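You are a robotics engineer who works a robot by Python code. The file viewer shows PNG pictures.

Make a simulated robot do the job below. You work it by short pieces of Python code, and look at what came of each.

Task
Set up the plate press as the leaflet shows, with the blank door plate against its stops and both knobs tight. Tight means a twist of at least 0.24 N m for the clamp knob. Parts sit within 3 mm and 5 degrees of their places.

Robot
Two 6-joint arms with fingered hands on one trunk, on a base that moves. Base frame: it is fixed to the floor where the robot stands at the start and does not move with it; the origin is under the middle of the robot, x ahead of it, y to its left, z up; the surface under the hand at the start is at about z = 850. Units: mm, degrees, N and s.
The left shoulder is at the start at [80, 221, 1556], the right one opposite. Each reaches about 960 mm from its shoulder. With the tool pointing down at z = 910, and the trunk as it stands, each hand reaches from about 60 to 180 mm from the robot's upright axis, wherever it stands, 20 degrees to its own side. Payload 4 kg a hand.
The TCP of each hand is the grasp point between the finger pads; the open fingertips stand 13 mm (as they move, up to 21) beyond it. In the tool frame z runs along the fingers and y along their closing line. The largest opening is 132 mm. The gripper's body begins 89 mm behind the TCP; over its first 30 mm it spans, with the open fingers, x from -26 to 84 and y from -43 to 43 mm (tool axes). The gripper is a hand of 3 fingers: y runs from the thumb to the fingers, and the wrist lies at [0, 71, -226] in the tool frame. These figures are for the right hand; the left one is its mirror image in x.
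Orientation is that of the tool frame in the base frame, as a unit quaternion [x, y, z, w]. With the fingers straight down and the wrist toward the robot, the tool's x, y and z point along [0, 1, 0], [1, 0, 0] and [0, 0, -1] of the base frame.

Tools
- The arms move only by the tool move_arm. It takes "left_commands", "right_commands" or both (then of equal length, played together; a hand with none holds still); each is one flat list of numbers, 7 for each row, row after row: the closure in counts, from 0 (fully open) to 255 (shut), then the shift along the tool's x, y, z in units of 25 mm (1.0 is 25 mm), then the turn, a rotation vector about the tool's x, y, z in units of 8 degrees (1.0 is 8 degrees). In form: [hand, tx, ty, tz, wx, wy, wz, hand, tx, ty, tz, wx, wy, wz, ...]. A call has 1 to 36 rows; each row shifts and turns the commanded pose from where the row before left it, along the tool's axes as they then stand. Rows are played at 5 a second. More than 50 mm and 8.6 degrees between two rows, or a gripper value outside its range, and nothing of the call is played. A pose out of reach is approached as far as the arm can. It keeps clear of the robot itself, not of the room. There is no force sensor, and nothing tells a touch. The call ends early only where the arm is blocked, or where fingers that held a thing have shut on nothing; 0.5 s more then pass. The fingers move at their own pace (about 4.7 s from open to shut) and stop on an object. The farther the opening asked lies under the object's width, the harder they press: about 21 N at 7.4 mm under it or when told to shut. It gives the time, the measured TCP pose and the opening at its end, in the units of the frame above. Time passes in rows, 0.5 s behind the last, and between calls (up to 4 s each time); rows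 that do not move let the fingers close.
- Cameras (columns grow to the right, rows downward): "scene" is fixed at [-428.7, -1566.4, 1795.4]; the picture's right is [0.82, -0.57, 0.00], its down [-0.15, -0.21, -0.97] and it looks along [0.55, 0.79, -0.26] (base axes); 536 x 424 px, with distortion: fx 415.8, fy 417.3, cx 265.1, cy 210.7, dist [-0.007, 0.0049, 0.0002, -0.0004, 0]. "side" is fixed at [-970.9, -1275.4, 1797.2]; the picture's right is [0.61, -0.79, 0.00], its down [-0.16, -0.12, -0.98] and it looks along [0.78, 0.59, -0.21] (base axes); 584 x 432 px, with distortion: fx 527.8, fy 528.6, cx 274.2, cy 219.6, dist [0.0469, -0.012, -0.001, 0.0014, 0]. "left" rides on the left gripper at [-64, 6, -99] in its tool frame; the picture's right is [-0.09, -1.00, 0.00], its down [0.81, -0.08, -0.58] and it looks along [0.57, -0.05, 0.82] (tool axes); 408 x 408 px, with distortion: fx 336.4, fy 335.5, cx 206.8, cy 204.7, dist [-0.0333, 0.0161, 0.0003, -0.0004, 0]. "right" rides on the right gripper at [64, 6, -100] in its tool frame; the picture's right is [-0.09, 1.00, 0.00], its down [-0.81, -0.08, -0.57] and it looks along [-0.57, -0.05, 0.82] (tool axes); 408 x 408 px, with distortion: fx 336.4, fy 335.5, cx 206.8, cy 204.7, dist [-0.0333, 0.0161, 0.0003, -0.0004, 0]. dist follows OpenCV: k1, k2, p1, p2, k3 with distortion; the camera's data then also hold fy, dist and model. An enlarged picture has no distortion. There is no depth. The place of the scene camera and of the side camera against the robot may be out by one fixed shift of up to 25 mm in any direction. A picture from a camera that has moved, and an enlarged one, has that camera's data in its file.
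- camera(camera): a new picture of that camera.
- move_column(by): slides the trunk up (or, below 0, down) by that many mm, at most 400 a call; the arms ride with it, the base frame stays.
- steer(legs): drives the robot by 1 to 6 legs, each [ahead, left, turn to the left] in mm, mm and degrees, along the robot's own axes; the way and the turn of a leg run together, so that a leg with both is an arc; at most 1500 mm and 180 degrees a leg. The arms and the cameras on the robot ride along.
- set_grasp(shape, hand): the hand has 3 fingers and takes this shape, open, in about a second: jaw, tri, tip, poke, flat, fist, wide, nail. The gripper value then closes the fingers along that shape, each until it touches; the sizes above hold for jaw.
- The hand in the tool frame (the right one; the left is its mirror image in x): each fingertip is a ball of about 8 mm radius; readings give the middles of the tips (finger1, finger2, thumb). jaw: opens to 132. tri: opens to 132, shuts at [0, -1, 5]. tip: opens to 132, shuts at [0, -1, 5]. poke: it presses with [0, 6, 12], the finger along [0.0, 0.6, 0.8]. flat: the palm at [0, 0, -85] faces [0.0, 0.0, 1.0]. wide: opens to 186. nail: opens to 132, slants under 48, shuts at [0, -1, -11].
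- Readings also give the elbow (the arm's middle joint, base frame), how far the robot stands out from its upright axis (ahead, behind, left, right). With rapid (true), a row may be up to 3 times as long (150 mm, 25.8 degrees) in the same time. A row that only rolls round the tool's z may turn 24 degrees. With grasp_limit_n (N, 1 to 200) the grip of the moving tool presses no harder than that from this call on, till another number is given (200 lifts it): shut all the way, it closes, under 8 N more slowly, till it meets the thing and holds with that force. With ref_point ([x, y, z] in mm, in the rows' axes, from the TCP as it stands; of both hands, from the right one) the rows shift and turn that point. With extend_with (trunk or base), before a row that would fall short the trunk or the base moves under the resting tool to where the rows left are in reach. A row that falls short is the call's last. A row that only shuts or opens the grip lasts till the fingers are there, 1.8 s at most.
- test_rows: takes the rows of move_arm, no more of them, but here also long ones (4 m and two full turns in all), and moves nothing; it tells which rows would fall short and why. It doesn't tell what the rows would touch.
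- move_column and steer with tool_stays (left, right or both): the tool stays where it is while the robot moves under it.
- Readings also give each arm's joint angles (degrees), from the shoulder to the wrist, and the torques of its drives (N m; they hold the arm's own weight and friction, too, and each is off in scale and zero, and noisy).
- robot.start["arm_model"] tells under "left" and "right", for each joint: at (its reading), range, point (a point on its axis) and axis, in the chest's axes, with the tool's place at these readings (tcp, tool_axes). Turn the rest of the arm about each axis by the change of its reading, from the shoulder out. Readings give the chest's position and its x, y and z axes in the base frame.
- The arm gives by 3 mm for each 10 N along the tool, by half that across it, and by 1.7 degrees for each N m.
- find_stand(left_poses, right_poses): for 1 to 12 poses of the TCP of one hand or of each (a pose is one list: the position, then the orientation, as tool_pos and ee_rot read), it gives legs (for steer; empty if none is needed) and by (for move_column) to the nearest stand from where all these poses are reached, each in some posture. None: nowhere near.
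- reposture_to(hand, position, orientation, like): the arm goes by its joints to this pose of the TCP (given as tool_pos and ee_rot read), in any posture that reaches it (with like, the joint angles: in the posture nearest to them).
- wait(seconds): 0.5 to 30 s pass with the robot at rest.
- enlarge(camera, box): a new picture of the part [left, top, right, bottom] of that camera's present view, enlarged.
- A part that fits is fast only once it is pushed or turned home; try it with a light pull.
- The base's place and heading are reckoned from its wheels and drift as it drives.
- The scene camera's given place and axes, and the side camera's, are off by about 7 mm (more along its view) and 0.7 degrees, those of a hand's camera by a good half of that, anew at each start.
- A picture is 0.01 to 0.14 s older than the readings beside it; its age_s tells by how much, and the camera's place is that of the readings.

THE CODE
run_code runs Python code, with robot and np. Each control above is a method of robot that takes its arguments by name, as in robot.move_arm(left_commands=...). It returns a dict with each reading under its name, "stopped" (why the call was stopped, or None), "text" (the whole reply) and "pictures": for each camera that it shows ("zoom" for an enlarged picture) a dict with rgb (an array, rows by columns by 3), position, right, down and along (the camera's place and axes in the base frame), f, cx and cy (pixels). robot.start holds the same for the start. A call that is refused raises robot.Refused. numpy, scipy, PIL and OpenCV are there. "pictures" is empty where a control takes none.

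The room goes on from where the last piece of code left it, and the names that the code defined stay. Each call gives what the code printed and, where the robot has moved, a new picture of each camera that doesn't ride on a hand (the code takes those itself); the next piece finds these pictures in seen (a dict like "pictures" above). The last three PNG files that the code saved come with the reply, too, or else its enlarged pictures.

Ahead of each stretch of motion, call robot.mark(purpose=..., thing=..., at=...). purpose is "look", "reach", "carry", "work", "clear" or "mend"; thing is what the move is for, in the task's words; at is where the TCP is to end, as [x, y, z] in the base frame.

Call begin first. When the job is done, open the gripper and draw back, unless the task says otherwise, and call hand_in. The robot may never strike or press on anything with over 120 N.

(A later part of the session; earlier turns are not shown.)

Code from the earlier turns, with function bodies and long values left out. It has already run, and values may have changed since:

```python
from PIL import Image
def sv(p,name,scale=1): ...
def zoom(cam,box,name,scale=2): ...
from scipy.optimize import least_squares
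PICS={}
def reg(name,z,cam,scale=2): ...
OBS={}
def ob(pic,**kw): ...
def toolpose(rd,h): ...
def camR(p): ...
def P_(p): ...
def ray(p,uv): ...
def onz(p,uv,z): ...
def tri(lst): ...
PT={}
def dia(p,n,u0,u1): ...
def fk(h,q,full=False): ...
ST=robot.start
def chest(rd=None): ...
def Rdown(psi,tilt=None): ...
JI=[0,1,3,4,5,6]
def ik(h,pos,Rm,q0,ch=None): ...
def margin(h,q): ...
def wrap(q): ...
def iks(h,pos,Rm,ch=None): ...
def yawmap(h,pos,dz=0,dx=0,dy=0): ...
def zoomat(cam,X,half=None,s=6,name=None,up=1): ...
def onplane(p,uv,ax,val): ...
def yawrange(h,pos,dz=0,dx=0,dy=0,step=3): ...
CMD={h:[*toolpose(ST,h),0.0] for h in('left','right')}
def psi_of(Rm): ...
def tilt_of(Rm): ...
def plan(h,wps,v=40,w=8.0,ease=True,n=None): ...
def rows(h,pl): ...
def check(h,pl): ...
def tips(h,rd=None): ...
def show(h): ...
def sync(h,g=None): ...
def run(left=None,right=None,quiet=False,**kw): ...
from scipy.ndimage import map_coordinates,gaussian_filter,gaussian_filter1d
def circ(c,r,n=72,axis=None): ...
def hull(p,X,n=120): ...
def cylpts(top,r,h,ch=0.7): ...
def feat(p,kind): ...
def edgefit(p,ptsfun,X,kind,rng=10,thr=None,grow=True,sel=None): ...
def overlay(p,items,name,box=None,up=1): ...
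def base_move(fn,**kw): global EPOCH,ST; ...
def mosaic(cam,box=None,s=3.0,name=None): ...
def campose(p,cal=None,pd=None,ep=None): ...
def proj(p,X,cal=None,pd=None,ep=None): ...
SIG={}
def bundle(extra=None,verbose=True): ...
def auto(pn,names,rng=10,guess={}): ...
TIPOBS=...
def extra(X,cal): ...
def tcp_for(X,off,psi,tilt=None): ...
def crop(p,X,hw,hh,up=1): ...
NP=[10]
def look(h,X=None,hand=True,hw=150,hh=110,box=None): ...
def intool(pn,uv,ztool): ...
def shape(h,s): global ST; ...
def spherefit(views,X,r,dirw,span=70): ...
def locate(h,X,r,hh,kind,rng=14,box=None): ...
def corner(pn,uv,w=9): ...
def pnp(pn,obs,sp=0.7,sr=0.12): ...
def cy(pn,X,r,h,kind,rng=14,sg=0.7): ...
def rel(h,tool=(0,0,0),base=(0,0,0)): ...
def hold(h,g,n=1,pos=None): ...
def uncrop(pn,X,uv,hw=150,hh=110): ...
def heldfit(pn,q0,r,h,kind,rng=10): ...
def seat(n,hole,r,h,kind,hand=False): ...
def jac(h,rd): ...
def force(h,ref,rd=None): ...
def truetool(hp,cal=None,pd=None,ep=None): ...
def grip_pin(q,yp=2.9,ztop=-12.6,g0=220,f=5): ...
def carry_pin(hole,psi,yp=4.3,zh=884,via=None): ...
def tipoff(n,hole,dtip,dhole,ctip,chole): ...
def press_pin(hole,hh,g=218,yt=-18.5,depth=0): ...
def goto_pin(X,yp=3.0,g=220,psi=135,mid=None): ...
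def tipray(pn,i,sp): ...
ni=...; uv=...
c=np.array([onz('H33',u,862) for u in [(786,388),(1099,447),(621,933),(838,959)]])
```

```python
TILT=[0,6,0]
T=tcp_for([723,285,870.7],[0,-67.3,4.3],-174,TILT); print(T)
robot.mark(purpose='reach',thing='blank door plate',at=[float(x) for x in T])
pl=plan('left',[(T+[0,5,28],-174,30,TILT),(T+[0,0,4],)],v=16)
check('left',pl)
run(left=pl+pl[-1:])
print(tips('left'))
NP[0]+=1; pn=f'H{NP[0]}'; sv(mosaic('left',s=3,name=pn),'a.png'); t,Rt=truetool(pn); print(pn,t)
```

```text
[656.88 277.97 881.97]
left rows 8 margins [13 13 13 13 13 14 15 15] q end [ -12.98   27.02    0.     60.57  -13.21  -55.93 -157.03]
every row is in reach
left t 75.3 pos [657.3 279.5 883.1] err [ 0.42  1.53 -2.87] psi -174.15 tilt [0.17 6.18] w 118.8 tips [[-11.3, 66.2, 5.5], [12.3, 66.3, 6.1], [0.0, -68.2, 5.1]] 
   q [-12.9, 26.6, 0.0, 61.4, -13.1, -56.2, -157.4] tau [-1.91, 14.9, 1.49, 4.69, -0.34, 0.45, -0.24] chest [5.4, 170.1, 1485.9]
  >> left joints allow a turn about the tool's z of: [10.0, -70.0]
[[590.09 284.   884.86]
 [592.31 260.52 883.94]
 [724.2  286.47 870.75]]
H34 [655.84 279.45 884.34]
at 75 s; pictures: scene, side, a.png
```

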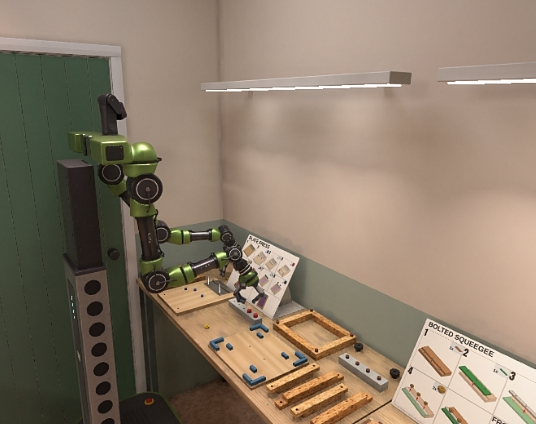

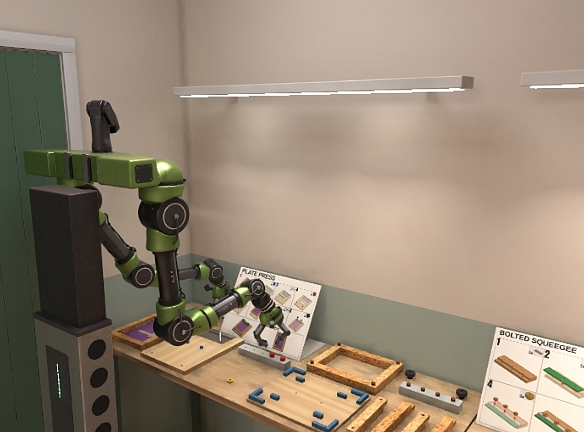

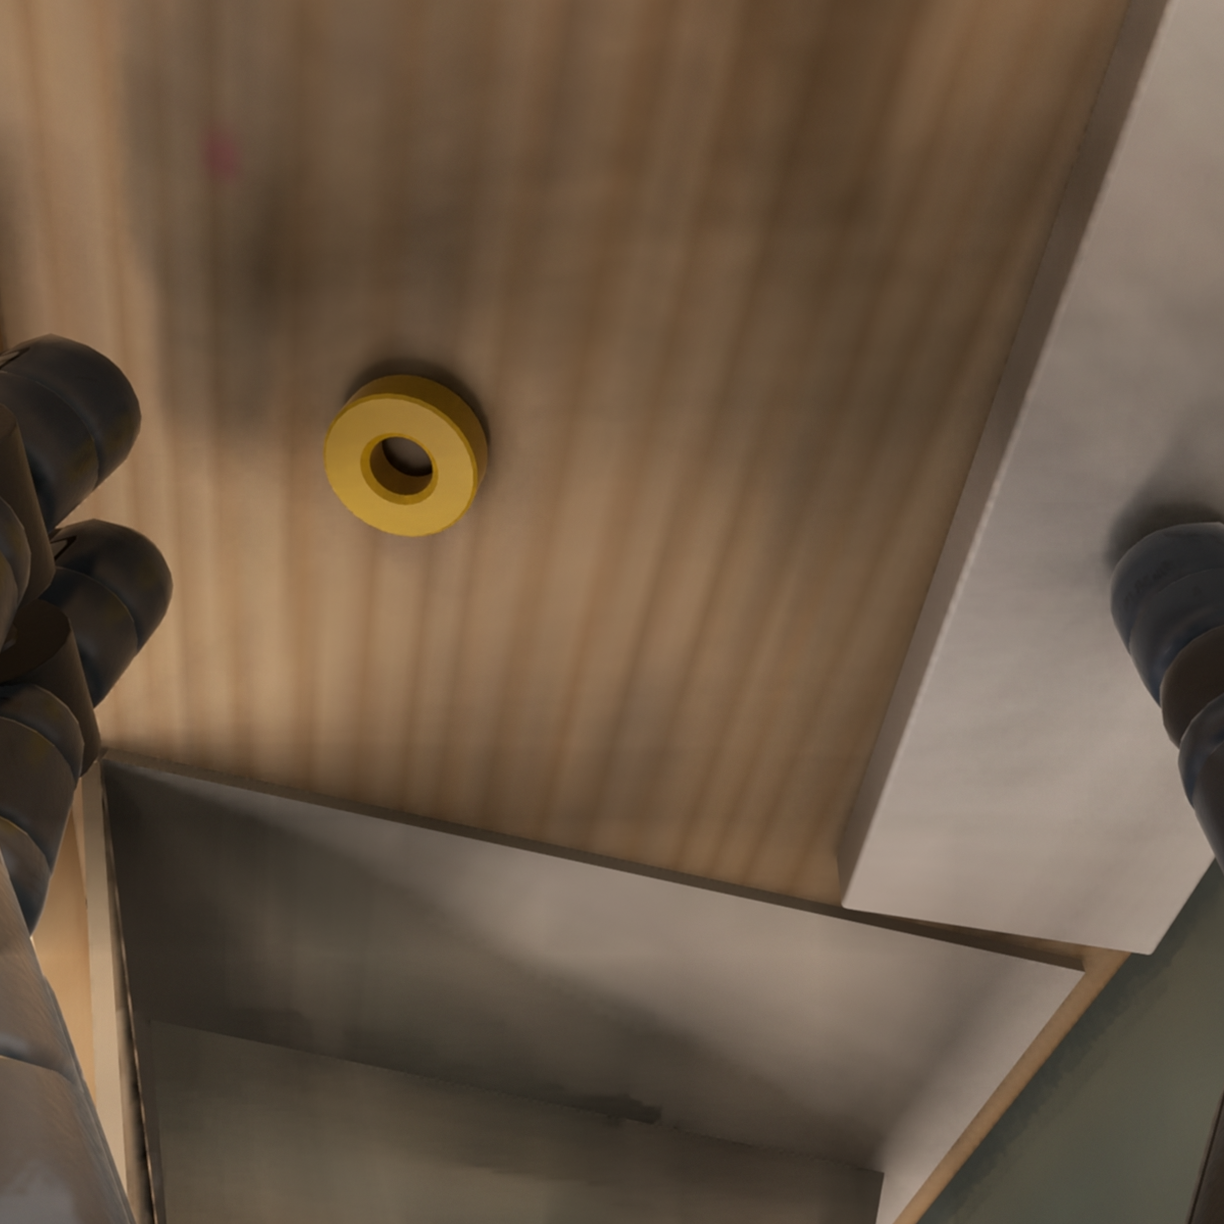

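```python
ref=ST; P0=CMD['left'][0].copy()
robot.mark(purpose='work',thing='blank door plate',at=[float(x) for x in P0+[-40,50,-5]])
run(left=hold('left',30,1,P0-[0,0,2.5])+hold('left',30,1,P0-[0,0,5])+sum([hold('left',30,1,P0+np.array([-40,50,0])*k-[0,0,5]) for k in(0.04,0.12,0.24,0.36)],[]))
print(force('left',ref))
NP[0]+=1; pn=f'H{NP[0]}'; sv(mosaic('left',s=2,name=pn),'a.png')
```

```text
left t 77.0 pos [643.3 296.6 880.2] err [ 0.82  0.63 -0.77] psi -174.24 tilt [-0.05  5.76] w 116.8 tips [[-11.3, 66.2, 5.5], [12.3, 66.3, 6.1], [-0.3, -68.2, 4.8]] 
   q [-11.4, 23.2, 0.0, 66.1, -12.0, -56.7, -159.5] tau [-0.41, 11.47, 1.21, 4.54, -0.25, -0.34, -0.37] chest [4.9, 170.0, 1485.9]
  >> left joints allow a turn about the tool's z of: [10.0, -80.0]
[ 3.53 -1.15 -0.61]
at 77 s; pictures: scene, side, a.png
```

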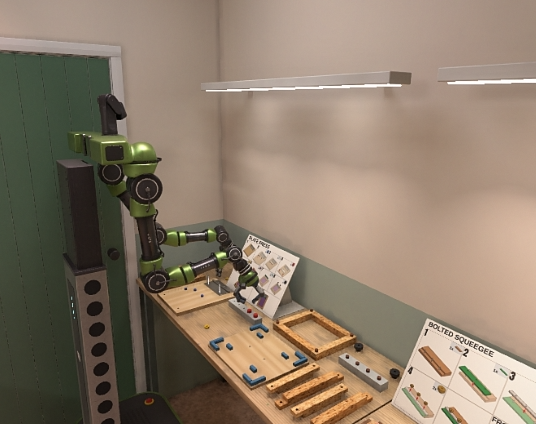

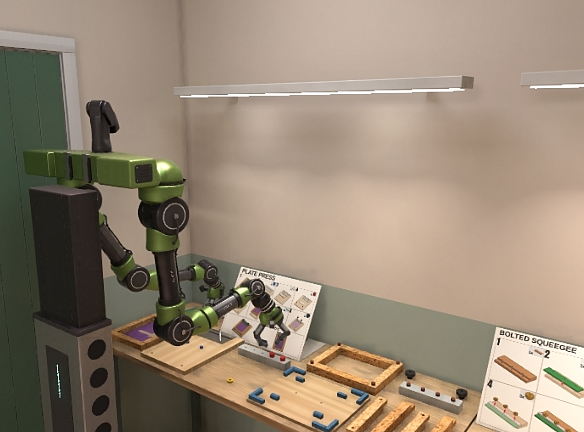

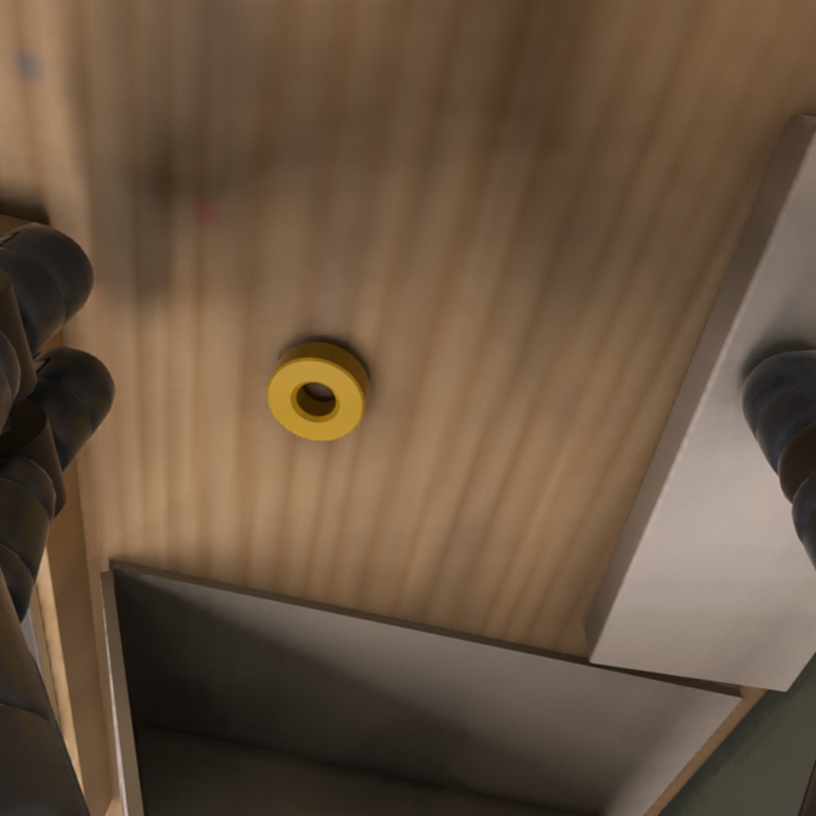

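```python
def force(h,ref,rd=None,at=(0,0,0)):
    rd=rd or ST; d=(np.array(rd[h+'_joint torques'])-np.array(ref[h+'_joint torques']))[JI]; w=1/np.array([.3,.9,.3,.08,.08,.04])
    J=jac(h,rd); r=toolpose(rd,h)[1]@np.array(at,float)/1000; Jp=J[:,:3]+np.cross(J[:,3:],r)
    return -np.linalg.lstsq(Jp*w[:,None],d*w,rcond=None)[0]
print(force('left',ref,at=(0,-68,13)))
obs=[cy('H35',PT['w1'],11,8,'yellow',10),(PT['ft'],(742,697),1.5),(PT['dot1'],(207,212),3)]
t,Rt=pnp('H35',obs); print(t+Rt@[0,-68.2,4.8])
print([onz('H35',u,862) for u in[(590,660),(786,691)]])
obs=[cy('H34',PT['w1'],11,8,'yellow',12),(PT['ft'],(1084,971),1.5),(PT['dot1'],(222,156),4)]
t,Rt=pnp('H34',obs); print(t+Rt@[0,-68.2,4.8])
print([onz('H34',u,862) for u in[(842,905),(1150,953)]])
print(tri([('H34',(842,905)),('H33',(621,933))]),tri([('H34',(1150,953)),('H33',(838,959))]))
o,d=ray('H33',(779,363)); X=onz('H33',(786,388),862); print('bottom corner',onz('H33',(779,363),850.3),X)
Image.fromarray(crop(zoomat('side',[700,300,880],up=2),[690,300,885],200,150,3)).save('b.png')
Image.fromarray(crop(zoomat('scene',[700,300,880],up=2),[690,300,885],200,150,3)).save('c.png')
```

```text
[ 3.39 -1.15 -0.91]
pnp H35 pd [-0.18  0.15 -0.16 -0.03 -0.01  0.03] res [ 0.   -0.01 -0.22  0.55 -0.09 -0.84] 
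  true tool [643.13 295.48 880.06] minus reading [-0.17 -1.12 -0.14] psi -174.36 [-0.02  5.68]
[710.19 302.18 868.56]
[array([705.94, 206.27, 862.  ]), array([760.71, 209.79, 862.  ])]
pnp H34 pd [ 0.63  0.78  1.21 -0.02  0.   -0.01] res [ 0.17  0.25 -0.65 -0.58  0.52 -1.8 ] 
  true tool [656.65 278.24 883.72] minus reading [-0.65 -1.26  0.62] psi -174.32 [0.03 6.18]
[723.61 284.99 871.65]
[array([706.1 , 205.57, 862.  ]), array([760.77, 209.82, 862.  ])]
[705.6  206.48 862.59] [759.05 211.87 863.73]
bottom corner [694.59 346.21 850.3 ] [693.99 346.43 862.  ]
at 77 s; pictures: b.png, c.png
```

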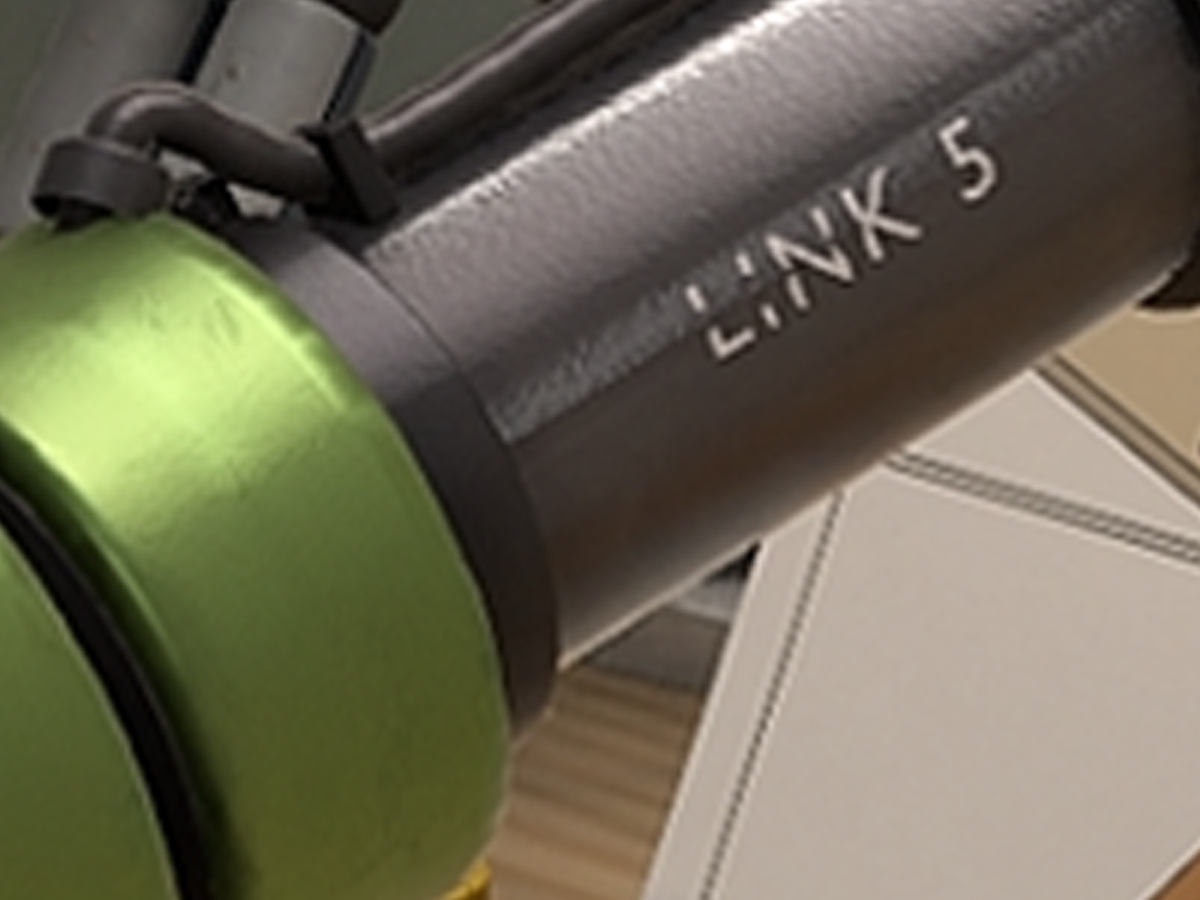

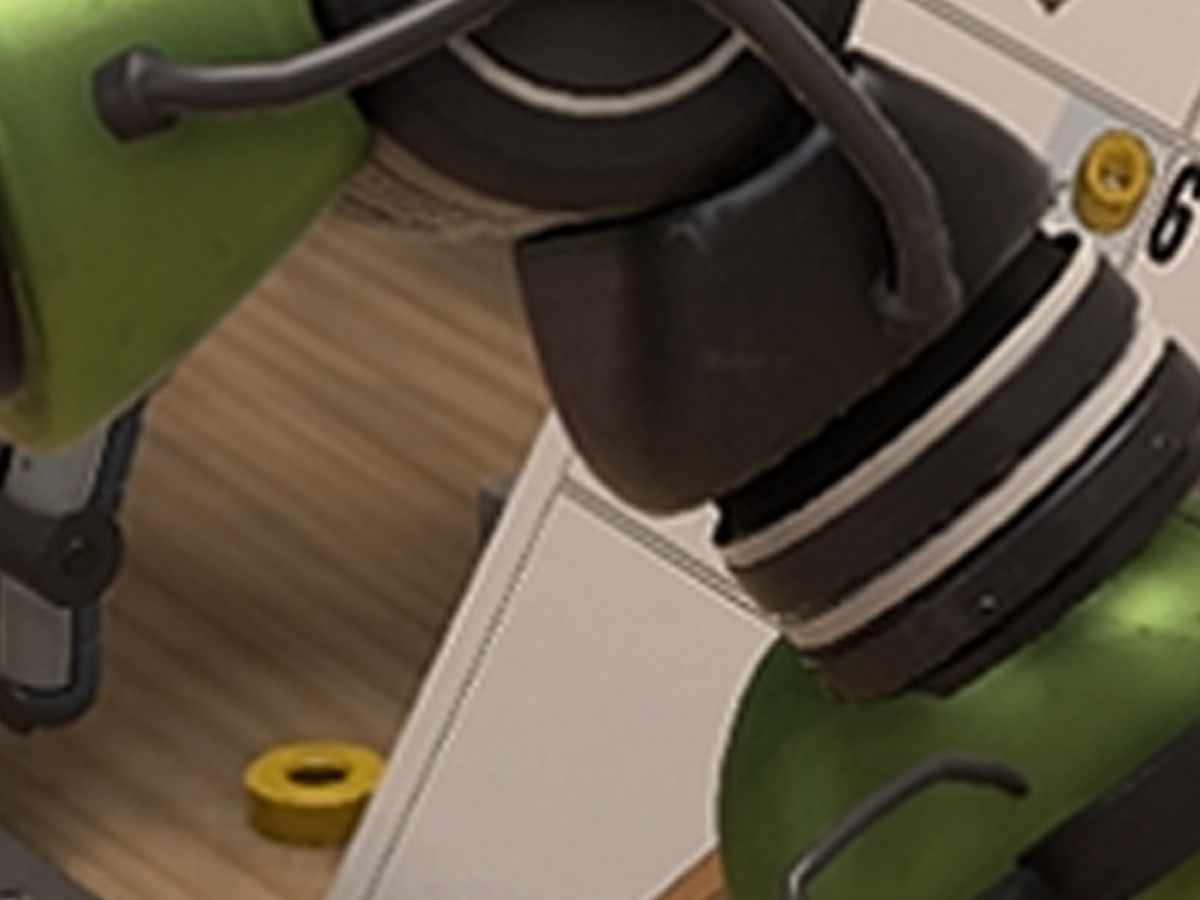

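```python
P1=CMD['left'][0].copy()
run(left=hold('left',30,1,P1-[0,0,2.5])+hold('left',30,1,P1+[-1,0,-5])+sum([hold('left',30,1,P1+np.array([-40,50,0])*k+[-1,0,-5]) for k in(0.05,0.13,0.22)],[]))
print(force('left',ref,at=(0,-68,13)))
NP[0]+=1; pn=f'H{NP[0]}'; sv(mosaic('left',s=2,name=pn),'a.png')
```

```text
left t 78.6 pos [636.7 306.2 878.1] err [ 4.02 -0.77  2.13] psi -174.56 tilt [0.02 4.63] w 118.4 tips [[-11.3, 66.2, 5.5], [12.3, 66.3, 6.1], [0.0, -70.3, 4.5]] 
   q [-10.4, 20.8, 0.0, 69.1, -11.4, -56.1, -160.9] tau [-0.12, 7.02, 1.55, -0.38, -0.24, -1.73, -0.33] chest [1.6, 170.1, 1485.2]
  >> left joints allow a turn about the tool's z of: [0.0, -90.0]
[ 4.43 -2.12  8.43]
at 79 s; pictures: scene, side, a.png
```

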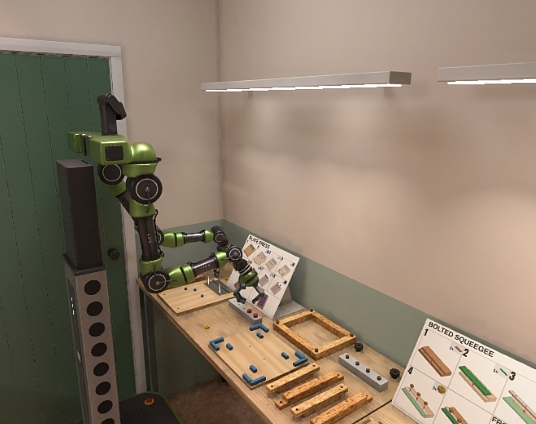

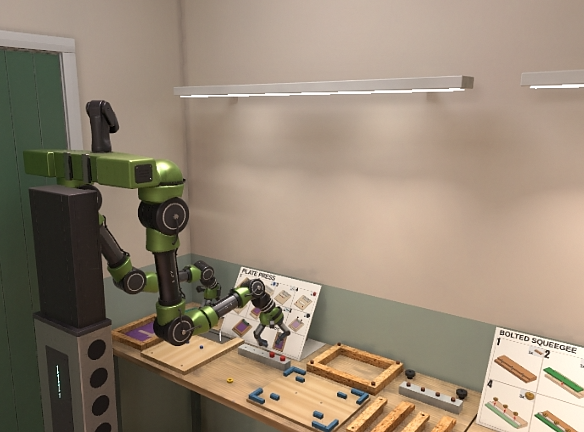

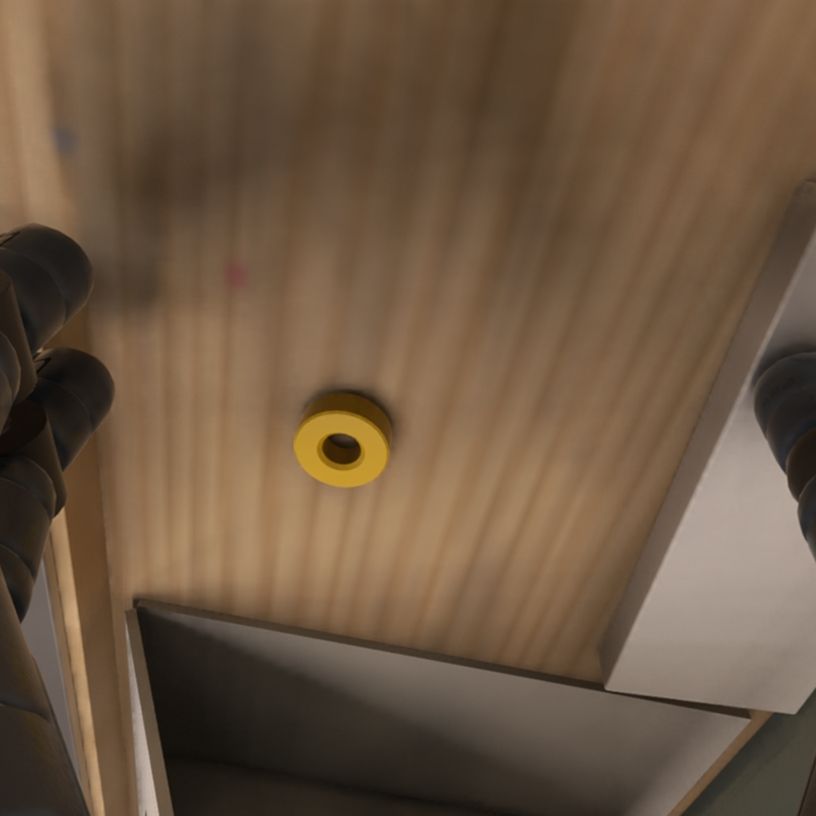

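```python
obs=[cy('H36',PT['w1'],11,8,'yellow',10),(PT['ft'],(752,718),1.5),(PT['dot1'],(236,273),3)]
t,Rt=pnp('H36',obs); print([onz('H36',u,862.3) for u in[(604,689),(795,713)]], t+Rt@[0,-70.3,4.5])
t,Rt=truetool('H33')
grid=[t+Rt@np.array([10,y,z]) for y in(-40,-50,-60,-70,-80) for z in(-30,-40,-50,-60)]
u=proj('D33',t+Rt@[10,-60,-45]); overlay('D33',[np.array(grid),t+Rt@[10,-60,-50]],'a.png',box=[u[0]-110,u[1]-100,u[0]+110,u[1]+100],up=4)
print(ST['stands out'])
# wall corner line and table corner
p=zoomat('side',[769,568,900],up=2,name='W1'); overlay('W1',[np.array([[769,569,z] for z in range(850,1000,10)])],'b.png')
```

```text
pnp H36 pd [-0.72  0.85  0.09 -0.07 -0.08  0.07] res [ 0.02  0.03 -1.1   0.91  0.06 -0.01] 
  true tool [635.28 306.1  878.  ] minus reading [-1.42 -0.1  -0.1 ] psi -174.65 [-0.14  4.62]
[array([705.51, 206.24, 862.3 ]), array([760.1 , 210.91, 862.3 ])] [704.68 312.63 867.86]
[718.0, 290.0, 303.0, 389.0]
at 79 s; pictures: a.png, b.png
```

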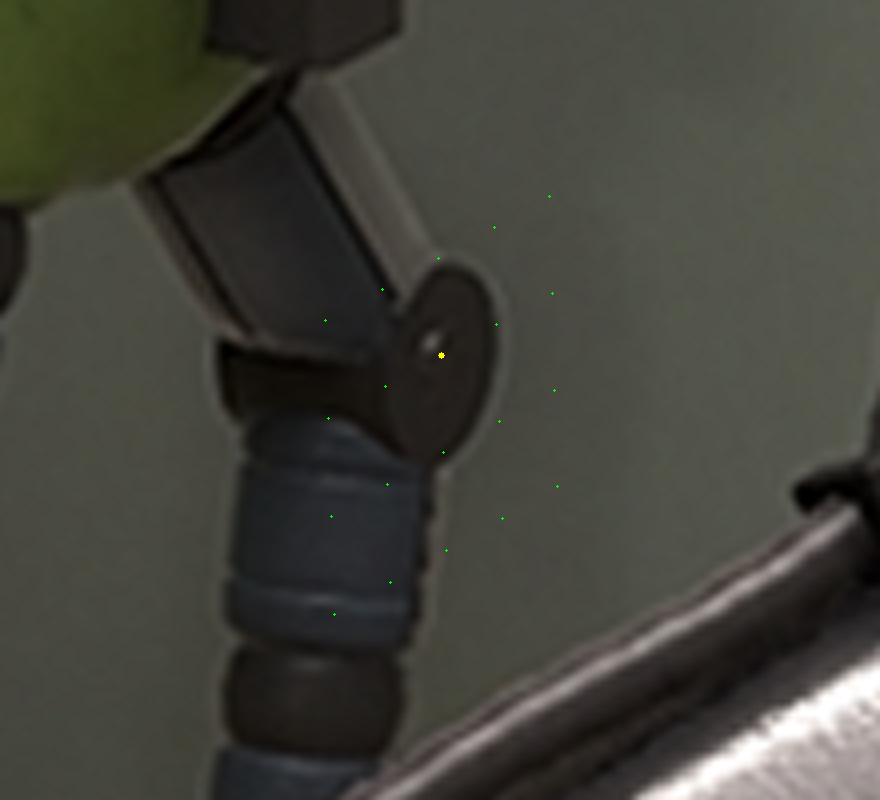

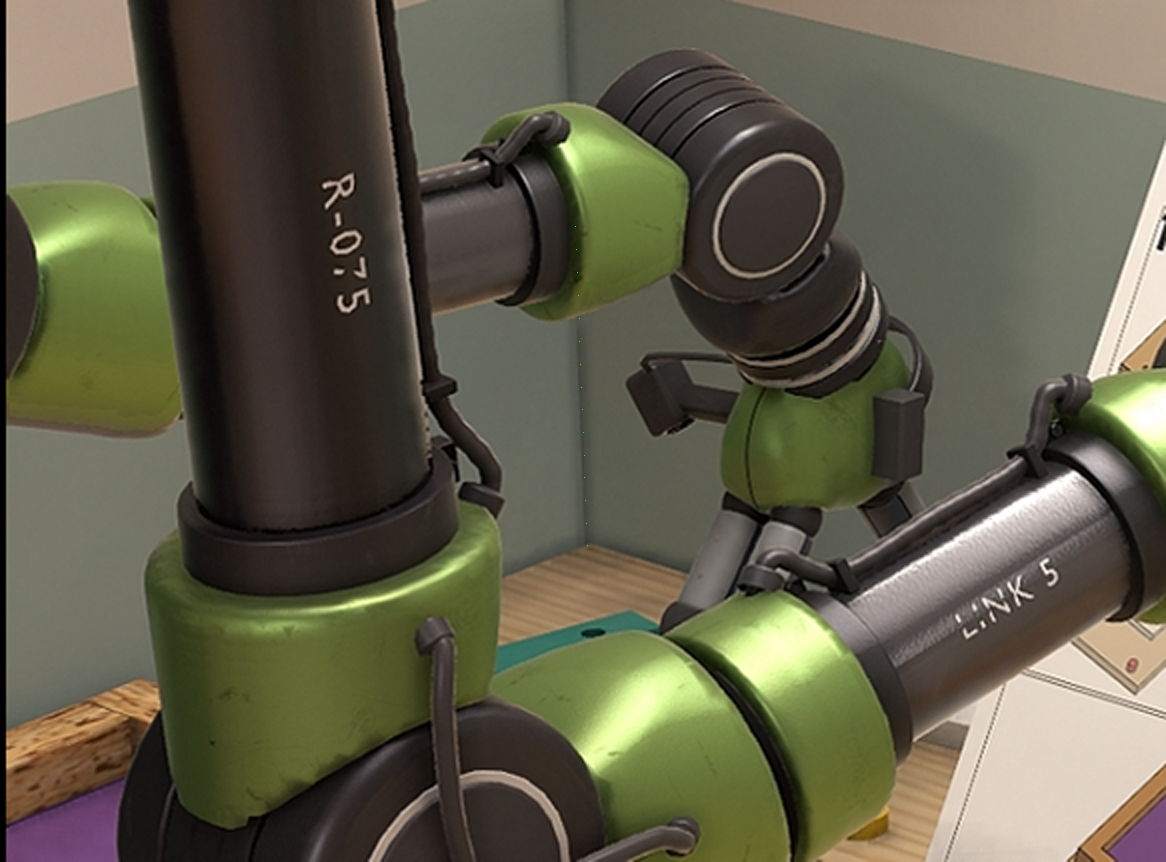

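```python
TH=np.array([0,-68.0,4.6])
def thumb_at(X,psi=-174,tilt=TILT,th=TH): return tcp_for(X,th,psi,tilt)
T=thumb_at([755.5,340,876],-172)
robot.mark(purpose='reach',thing='blank door plate',at=[float(x) for x in T-[0,0,15]])
P0=CMD['left'][0].copy()
pl=plan('left',[(P0+[5,0,13],-173),(T+[-12,-5,2],-172),(T,)],v=12)
check('left',pl)
run(left=pl+pl[-1:]); print(ST['stands out'])
NP[0]+=1; pn=f'H{NP[0]}'; p=mosaic('left',s=3,name=pn)
obs=[cy(pn,PT['w1'],11,8,'yellow',12),(PT['ft'],corner(pn,proj(pn,PT['ft']),6),2.5)]
t,Rt=pnp(pn,obs); print('thumb',t+Rt@TH, tips('left'))
overlay(pn,[obs[1][1],PT['dot1'],PT['dot2']],'a.png');
```

```text
left rows 8 margins [12 12 13 12 12 12 11 11] q end [  -7.27   32.69    0.     51.53  -11.52  -51.91 -160.63]
every row is in reach
left t 80.7 pos [689.2 331.6 884.9] err [ 0.19  1.06 -2.71] psi -172.61 tilt [-0.07  6.17] w 117.8 tips [[-11.3, 66.2, 5.5], [12.3, 66.3, 6.1], [-0.6, -67.1, 4.1]] 
   q [-7.2, 31.5, 0.0, 53.7, -11.0, -52.7, -161.5] tau [-1.54, 15.34, 1.48, 4.99, -0.16, 0.35, -0.27] chest [3.5, 170.4, 1485.7]
  >> left joints allow a turn about the tool's z of: [0.0, -50.0]
[772.0, 290.0, 300.0, 388.0]
pnp H37 pd [-0.64 -0.17 -0.07 -0.04 -0.06  0.17] res [ 0.09 -0.25 -3.94  5.64] 
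  true tool [689.84 331.12 885.29] minus reading [ 0.64 -0.48  0.39] psi -172.60 [-0.15  6.08]
thumb [756.41 339.85 873.55] [[621.89 334.29 886.64]
 [624.75 310.87 885.76]
 [754.84 340.82 873.67]]
at 81 s; pictures: scene, side, a.png
```

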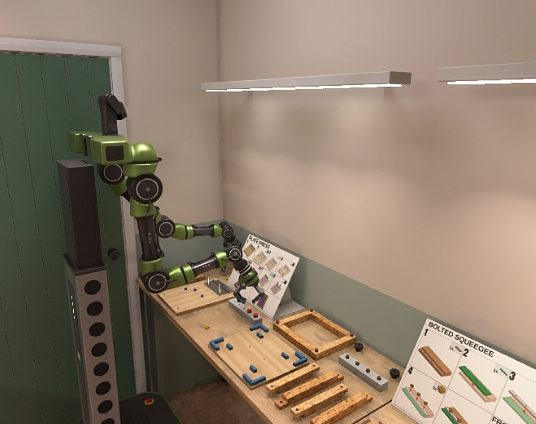

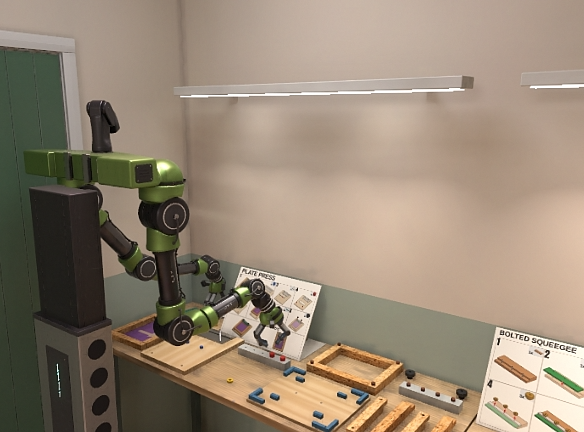

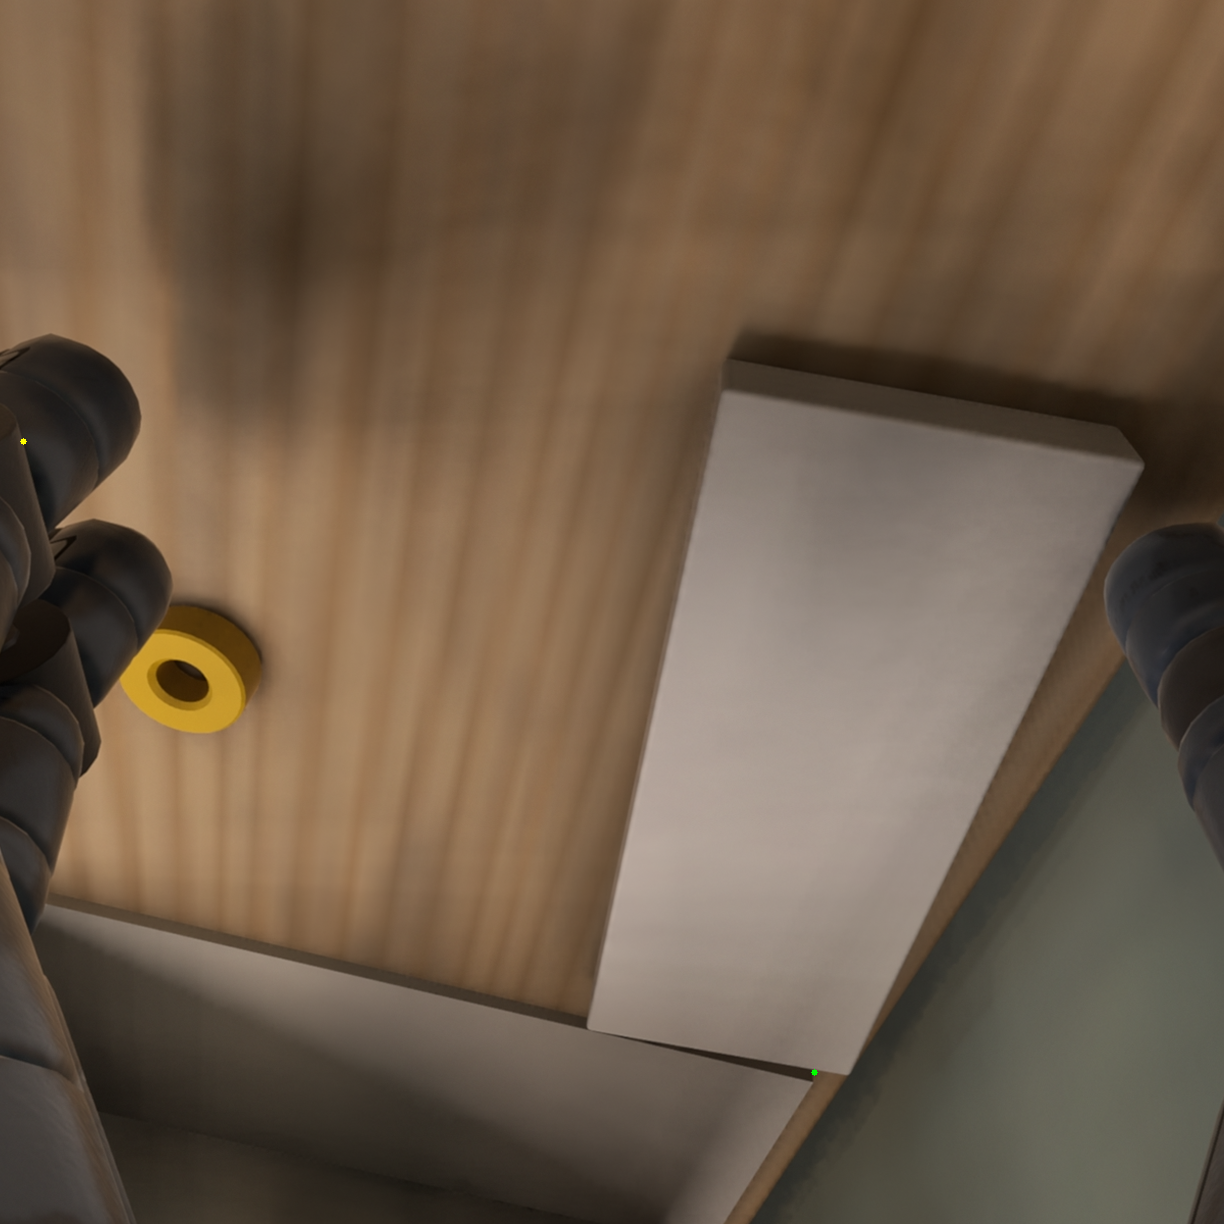

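```python
cP=[onz('H33',u,862.3) for u in [(786,388),(1099,447),(621,933),(838,959)]]
obs=[obs[0],(PT['ft'],(812,1081),1.5)]+[(X,u,1.5) for X,u in zip(cP,[(722,388),(1143,464),(586,1028),(851,1075)])]
t,Rt=pnp(pn,obs); th=t+Rt@[0,-67.4,4.4]; print('thumb',th,cP)
d=np.array([757.6,340,860.8])-th; print(d)
ref=ST; P0=CMD['left'][0].copy()
assert abs(d[0])<3
run(left=sum([hold('left',30,1,P0+[d[0],0,d[2]*k]) for k in(0.2,0.5,0.8,1,1)],[])); print(force('left',ref,at=(0,-68,13)),tips('left')[2])
NP[0]+=1; pn=f'H{NP[0]}'; sv(mosaic('left',s=2,name=pn),'a.png')
```

```text
pnp H37 pd [-1.07 -0.45  0.8  -0.05 -0.08  0.  ] res [ 0.51  0.35 -0.44  0.64 -0.36 -1.47 -0.12 -0.81  0.21  0.15 -4.57  0.4 ] 
  true tool [689.35 330.74 884.47] minus reading [ 0.15 -0.86 -0.43] psi -172.47 [-0.19  6.19]
thumb [755.3  339.55 872.86] [array([693.9 , 346.53, 862.3 ]), array([748.33, 350.63, 862.3 ]), array([705.48, 206.39, 862.3 ]), array([759.91, 210.34, 862.3 ])]
[  2.3    0.45 -12.06]
left t 82.0 pos [691.7 330.2 873.6] err [ 0.39 -0.34 -1.95] psi -172.45 tilt [0.   6.09] w 117.8 tips [[-11.3, 66.2, 5.5], [12.3, 66.3, 6.1], [-0.6, -67.1, 4.1]] 
   q [-7.2, 32.7, 0.0, 49.7, -11.4, -49.9, -160.8] tau [-3.16, 15.99, 1.14, 4.91, -0.26, 0.34, -0.23] chest [3.4, 170.4, 1485.7]
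  >> left joints allow a turn about the tool's z of: [0.0, -50.0]
[ 0.64  0.66 -0.97] [757.33 339.61 862.47]
at 82 s; pictures: scene, side, a.png
```

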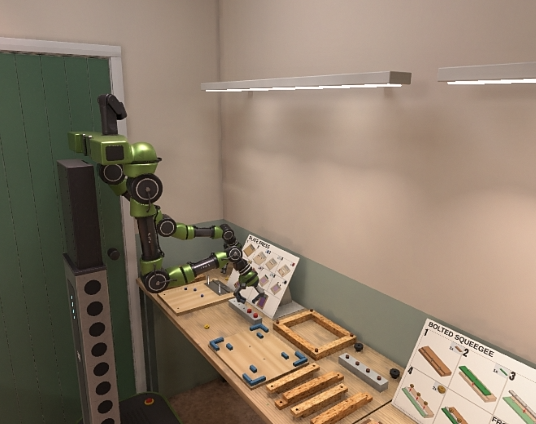

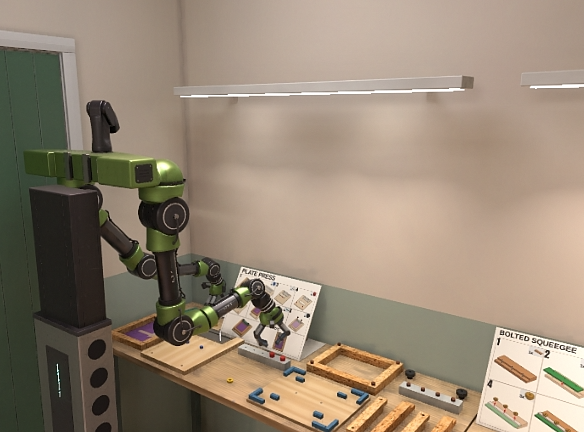

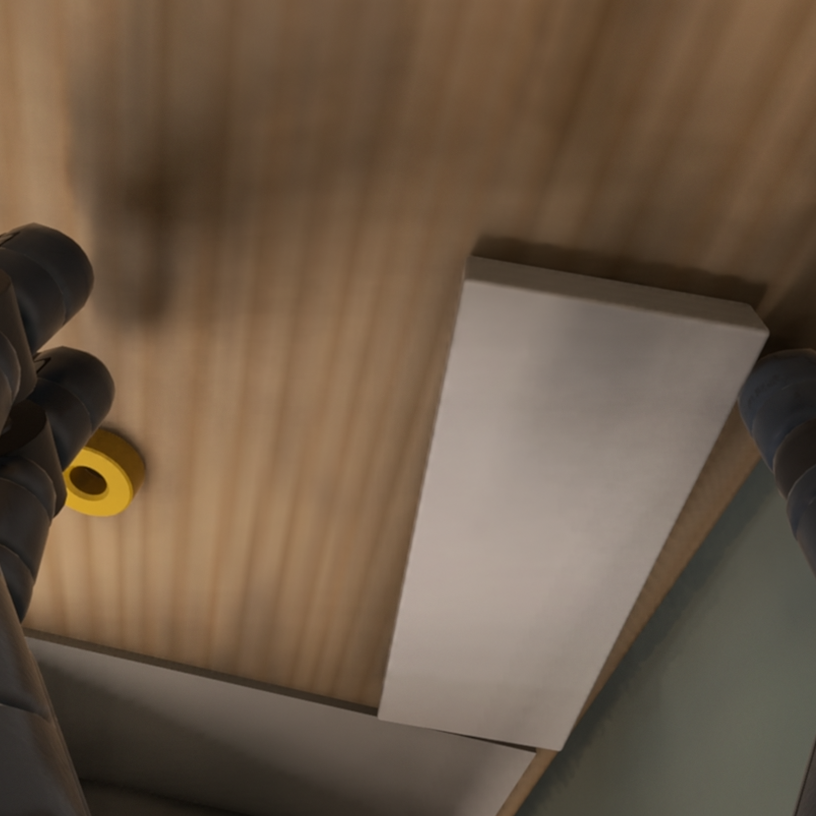

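```python
ref=ST; P0=CMD['left'][0].copy()
robot.mark(purpose='work',thing='blank door plate',at=[float(x) for x in P0+[-22,0,-1]])
run(left=sum([hold('left',30,1,P0+[-k,0,-1]) for k in(2,7,13,19,22)],[])); print(force('left',ref,at=(0,-68,13)),tips('left')[2])
NP[0]+=1; pn=f'H{NP[0]}'; sv(mosaic('left',s=2,name=pn),'a.png'); print(pn)
```

```text
left t 83.4 pos [671.3 331.3 873.5] err [ 1.99  0.76 -1.05] psi -172.45 tilt [0.   6.09] w 117.8 tips [[-11.3, 66.2, 5.5], [12.3, 66.3, 6.1], [-0.6, -67.1, 4.1]] 
   q [-7.5, 28.0, 0.0, 57.4, -11.2, -52.9, -161.2] tau [-2.82, 14.15, 0.87, 5.69, -0.21, 0.22, -0.19] chest [3.1, 170.5, 1485.7]
  >> left joints allow a turn about the tool's z of: [0.0, -60.0]
[ 1.24  0.06 -1.71] [736.93 340.71 862.37]
H39
at 83 s; pictures: scene, side, a.png
```

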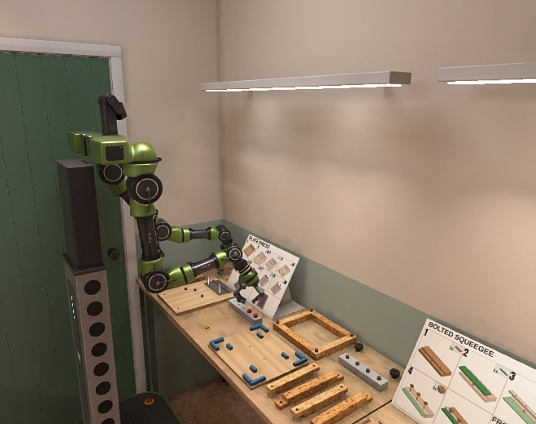

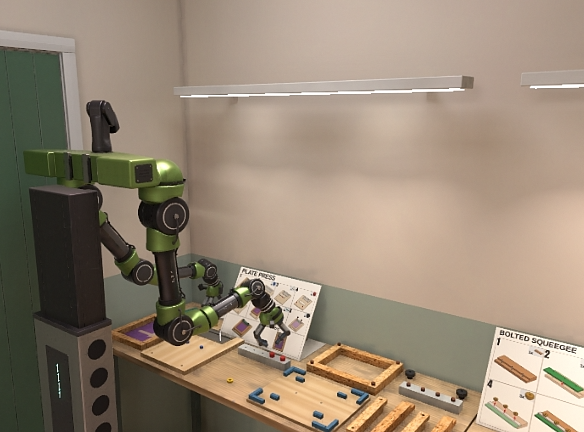

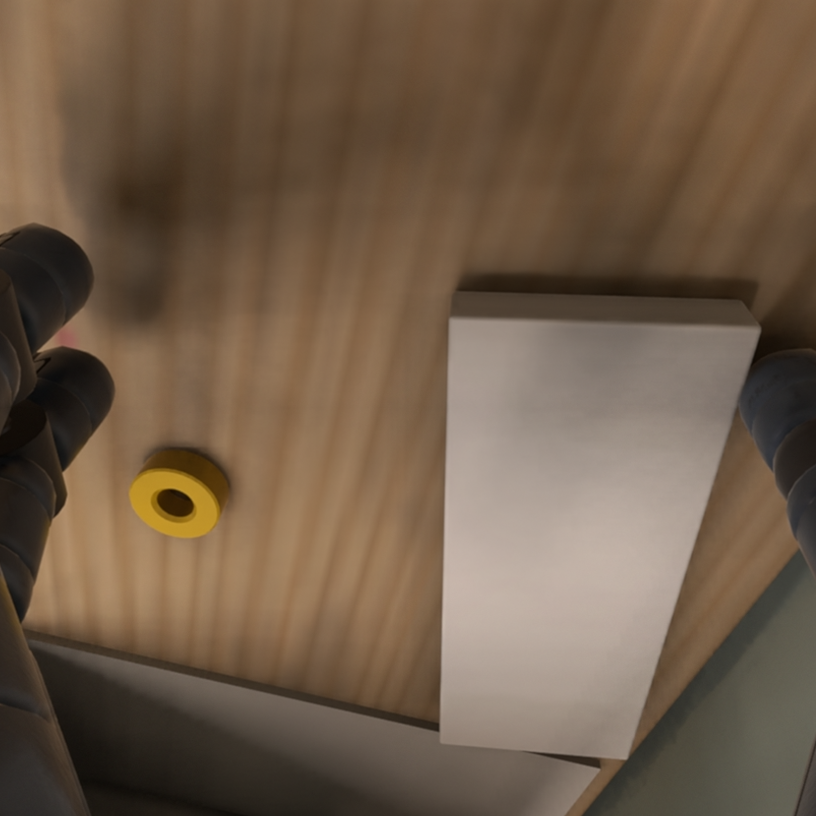

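```python
def platepose(pn,us,z=862.3):
    c=np.array([onz(pn,u,z) for u in us]); e=c[0]+c[1]-c[2]-c[3]; a=np.degrees(np.arctan2(e[1],e[0]))-90
    print('plate',c[:,:2].ravel(),'centre',c.mean(0),'angle %.1f'%a); return c.mean(0),a,c
t,Rt=pnp('H39',[cy('H39',PT['w1'],11,8,'yellow',10),(PT['ft'],(600,769),1.5)]); th=t+Rt@[0,-67.4,4.4]; print(th)
C,a,c=platepose('H39',[(449,317),(761,328),(440,742),(628,759)])
def faredge(y): return c[3,0]+(y-c[3,1])*(c[1,0]-c[3,0])/(c[1,1]-c[3,1])
off=th-(CMD['left'][0]+CMD['left'][1]@[0,-67.4,4.4]); print('off',off,[faredge(y) for y in(340,300,280,270)])
```

```text
pnp H39 pd [-0.64  1.12  0.23 -0.06 -0.09  0.02] res [ 0.07  0.22 -1.46 -0.01] 
  true tool [670.66 330.71 872.53] minus reading [-0.64 -0.59 -0.97] psi -172.41 [-0.08  6.08]
[736.63 339.6  861.07]
plate [671.63 338.59 725.01 351.34 704.43 202.54 757.92 215.14] centre [714.75 276.9  862.3 ] angle 13.6
off [ 1.4  -0.32 -2.13] [np.float64(727.7484322936451), np.float64(737.4146293759742), np.float64(742.2477279171386), np.float64(744.6642771877209)]
at 83 s; pictures: none, as the robot has not moved
```

```python
def tw(X,psi): return (thumb_at(np.array(X,float)-[0.6,-0.3,-2.1],psi,TILT,np.array([0,-67.4,4.4])),psi)
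pl=plan('left',[tw([745,326,861],-173),tw([753.5,288,861],-176),tw([755.5,266,861],-178)],v=14)
check('left',pl)
robot.mark(purpose='work',thing='blank door plate',at=[660,270,873])
ref=ST
run(left=pl); print(force('left',ref,at=(0,-68,13)),tips('left')[2])
run(left=plan('left',[tw([727,270,860.8],-177)],v=7)); print(force('left',ref,at=(0,-68,13)),tips('left'))
NP[0]+=1; pn=f'H{NP[0]}'; sv(mosaic('left',s=2,name=pn),'a.png'); print(pn)
```

```text
left rows 7 margins [12 12 12 12 13 12 12] q end [ -13.14   35.52    0.     44.42  -11.57  -47.54 -159.69]
every row is in reach
left t 85.2 pos [689.3 264.3 872.5] err [ 0.93  0.35 -2.02] psi -178.21 tilt [-0.01  6.08] w 117.8 tips [[-11.3, 66.2, 5.5], [12.3, 66.3, 6.1], [-0.6, -67.1, 4.1]] 
   q [-13.1, 34.4, 0.0, 46.5, -11.2, -48.4, -160.2] tau [-2.61, 15.74, 1.51, 4.85, -0.09, 0.3, -0.31] chest [3.3, 170.1, 1485.7]
  >> left joints allow a turn about the tool's z of: [0.0, -40.0]
[-1.16  0.04  2.04] [755.54 266.99 861.32]
left t 86.8 pos [660.6 267.3 872.8] err [ 0.68  0.53 -1.51] psi -177.24 tilt [-0.23  6.08] w 117.8 tips [[-11.3, 66.2, 5.5], [12.3, 66.3, 6.1], [-0.6, -67.1, 4.1]] 
   q [-13.5, 27.9, 0.0, 57.3, -11.4, -52.9, -159.5] tau [-2.37, 14.08, 1.91, 5.9, -0.17, 0.13, -0.2] chest [3.1, 170.2, 1485.7]
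  >> left joints allow a turn about the tool's z of: [0.0, -60.0]
[ 0.59 -0.2  -0.68] [[593.72 275.39 874.35]
 [594.7  251.81 873.74]
 [726.78 271.1  861.62]]
H40
at 87 s; pictures: scene, side, a.png
```

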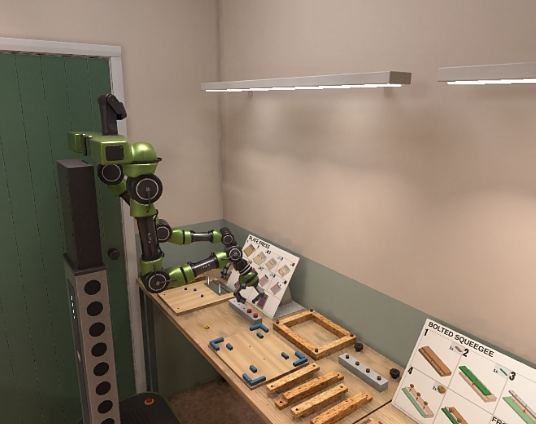

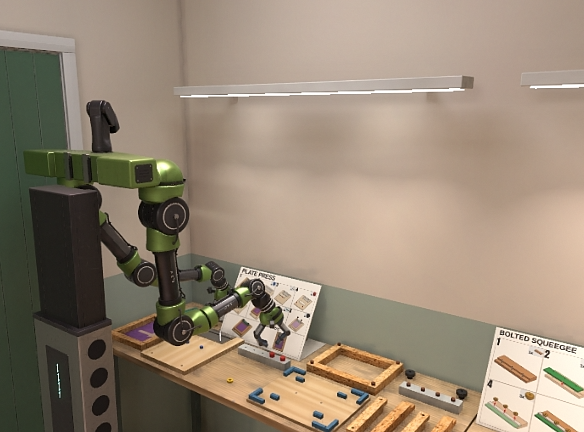

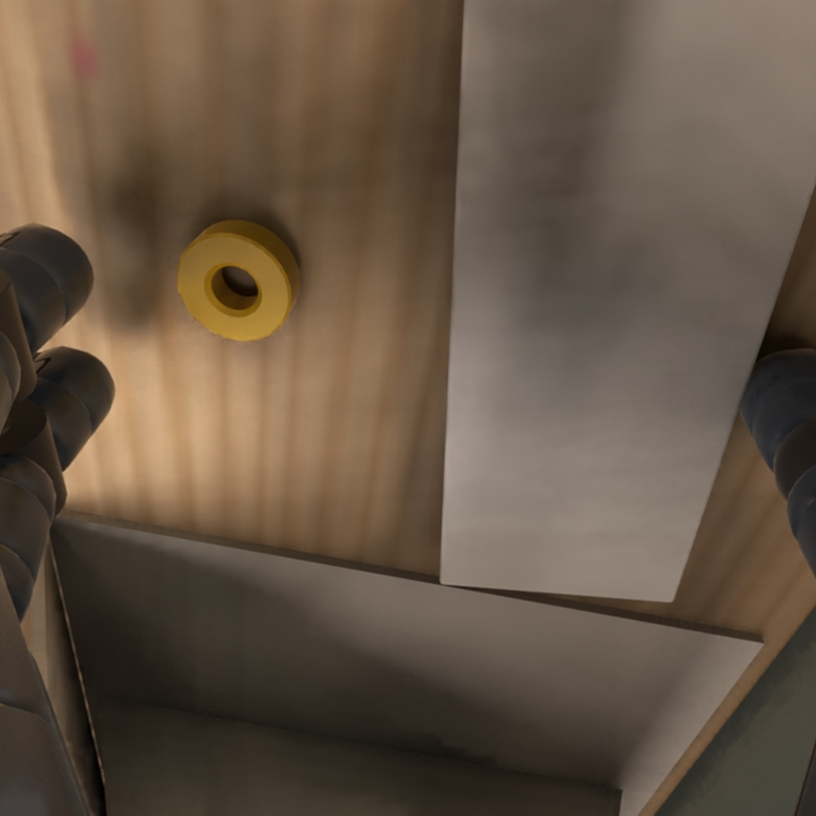

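```python
t,Rt=pnp('H40',[cy('H40',PT['w1'],11,8,'yellow',10),(PT['ft'],(763,642),1.5)])
a1,a2,a3=[onz('H40',u,862.3) for u in[(440,582),(673,602),(464,0)]]
e=(a3-a1)/np.linalg.norm(a3-a1); ang=np.degrees(np.arctan2(e[1],e[0]))-90; PLC=(a1+a2)/2+70*e; print(a1,a2,a3,ang,PLC)
```

```text
pnp H40 pd [-0.8   0.72  1.08 -0.03 -0.11  0.04] res [ 0.1   0.11 -1.68  0.07] 
  true tool [660.35 266.79 872.37] minus reading [-0.25 -0.51 -0.43] psi -177.22 [-0.31  6.1 ]
[672.01 203.89 862.3 ] [726.8  210.99 862.3 ] [655.58 323.61 862.3 ] 7.815779798670377 [689.89 276.79 862.3 ]
at 87 s; pictures: none, as the robot has not moved
```

```python
psi=-180+ang
T=tcp_for([PLC[0],PLC[1],864.2],[0,0.3,0],psi)-[0.4,0,-2]
robot.mark(purpose='reach',thing='blank door plate',at=[float(T[0]),float(T[1]),864])
pl=plan('left',[(T+[-1,0,11],psi,124,[0,2,0])],n=10,ease=False)
pl2=[(T+[0,0,d],Rdown(psi),124,psi) for d in(8,4,1,0)]
run(left=pl+pl2); ref=ST; print(tips('left'))
NP[0]+=1; pn=f'H{NP[0]}'; sv(mosaic('left',s=2,name=pn),'a.png'); print(pn,truetool(pn)[0])
```

```text
left t 90.3 pos [691.5 278.4 872.4] err [1.72 1.57 6.2 ] psi -172.78 tilt [-0.24  1.28] w 69.8 tips [[-11.7, 44.8, 4.6], [11.2, 45.4, 5.0], [0.3, -42.3, 4.1]] 
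   q [-12.7, 31.2, 0.0, 51.0, -16.9, -46.5, -152.4] tau [-3.34, 7.91, 1.71, -0.06, 0.3, 1.27, 0.14] chest [0.4, 171.2, 1484.4]
  >> left joints allow a turn about the tool's z of: [10.0, -50.0]
[[645.49 284.36 868.8 ]
 [647.77 261.57 868.45]
 [733.4  283.4  867.34]]
H41 [691.09 276.67 872.36]
at 90 s; pictures: scene, side, a.png
```

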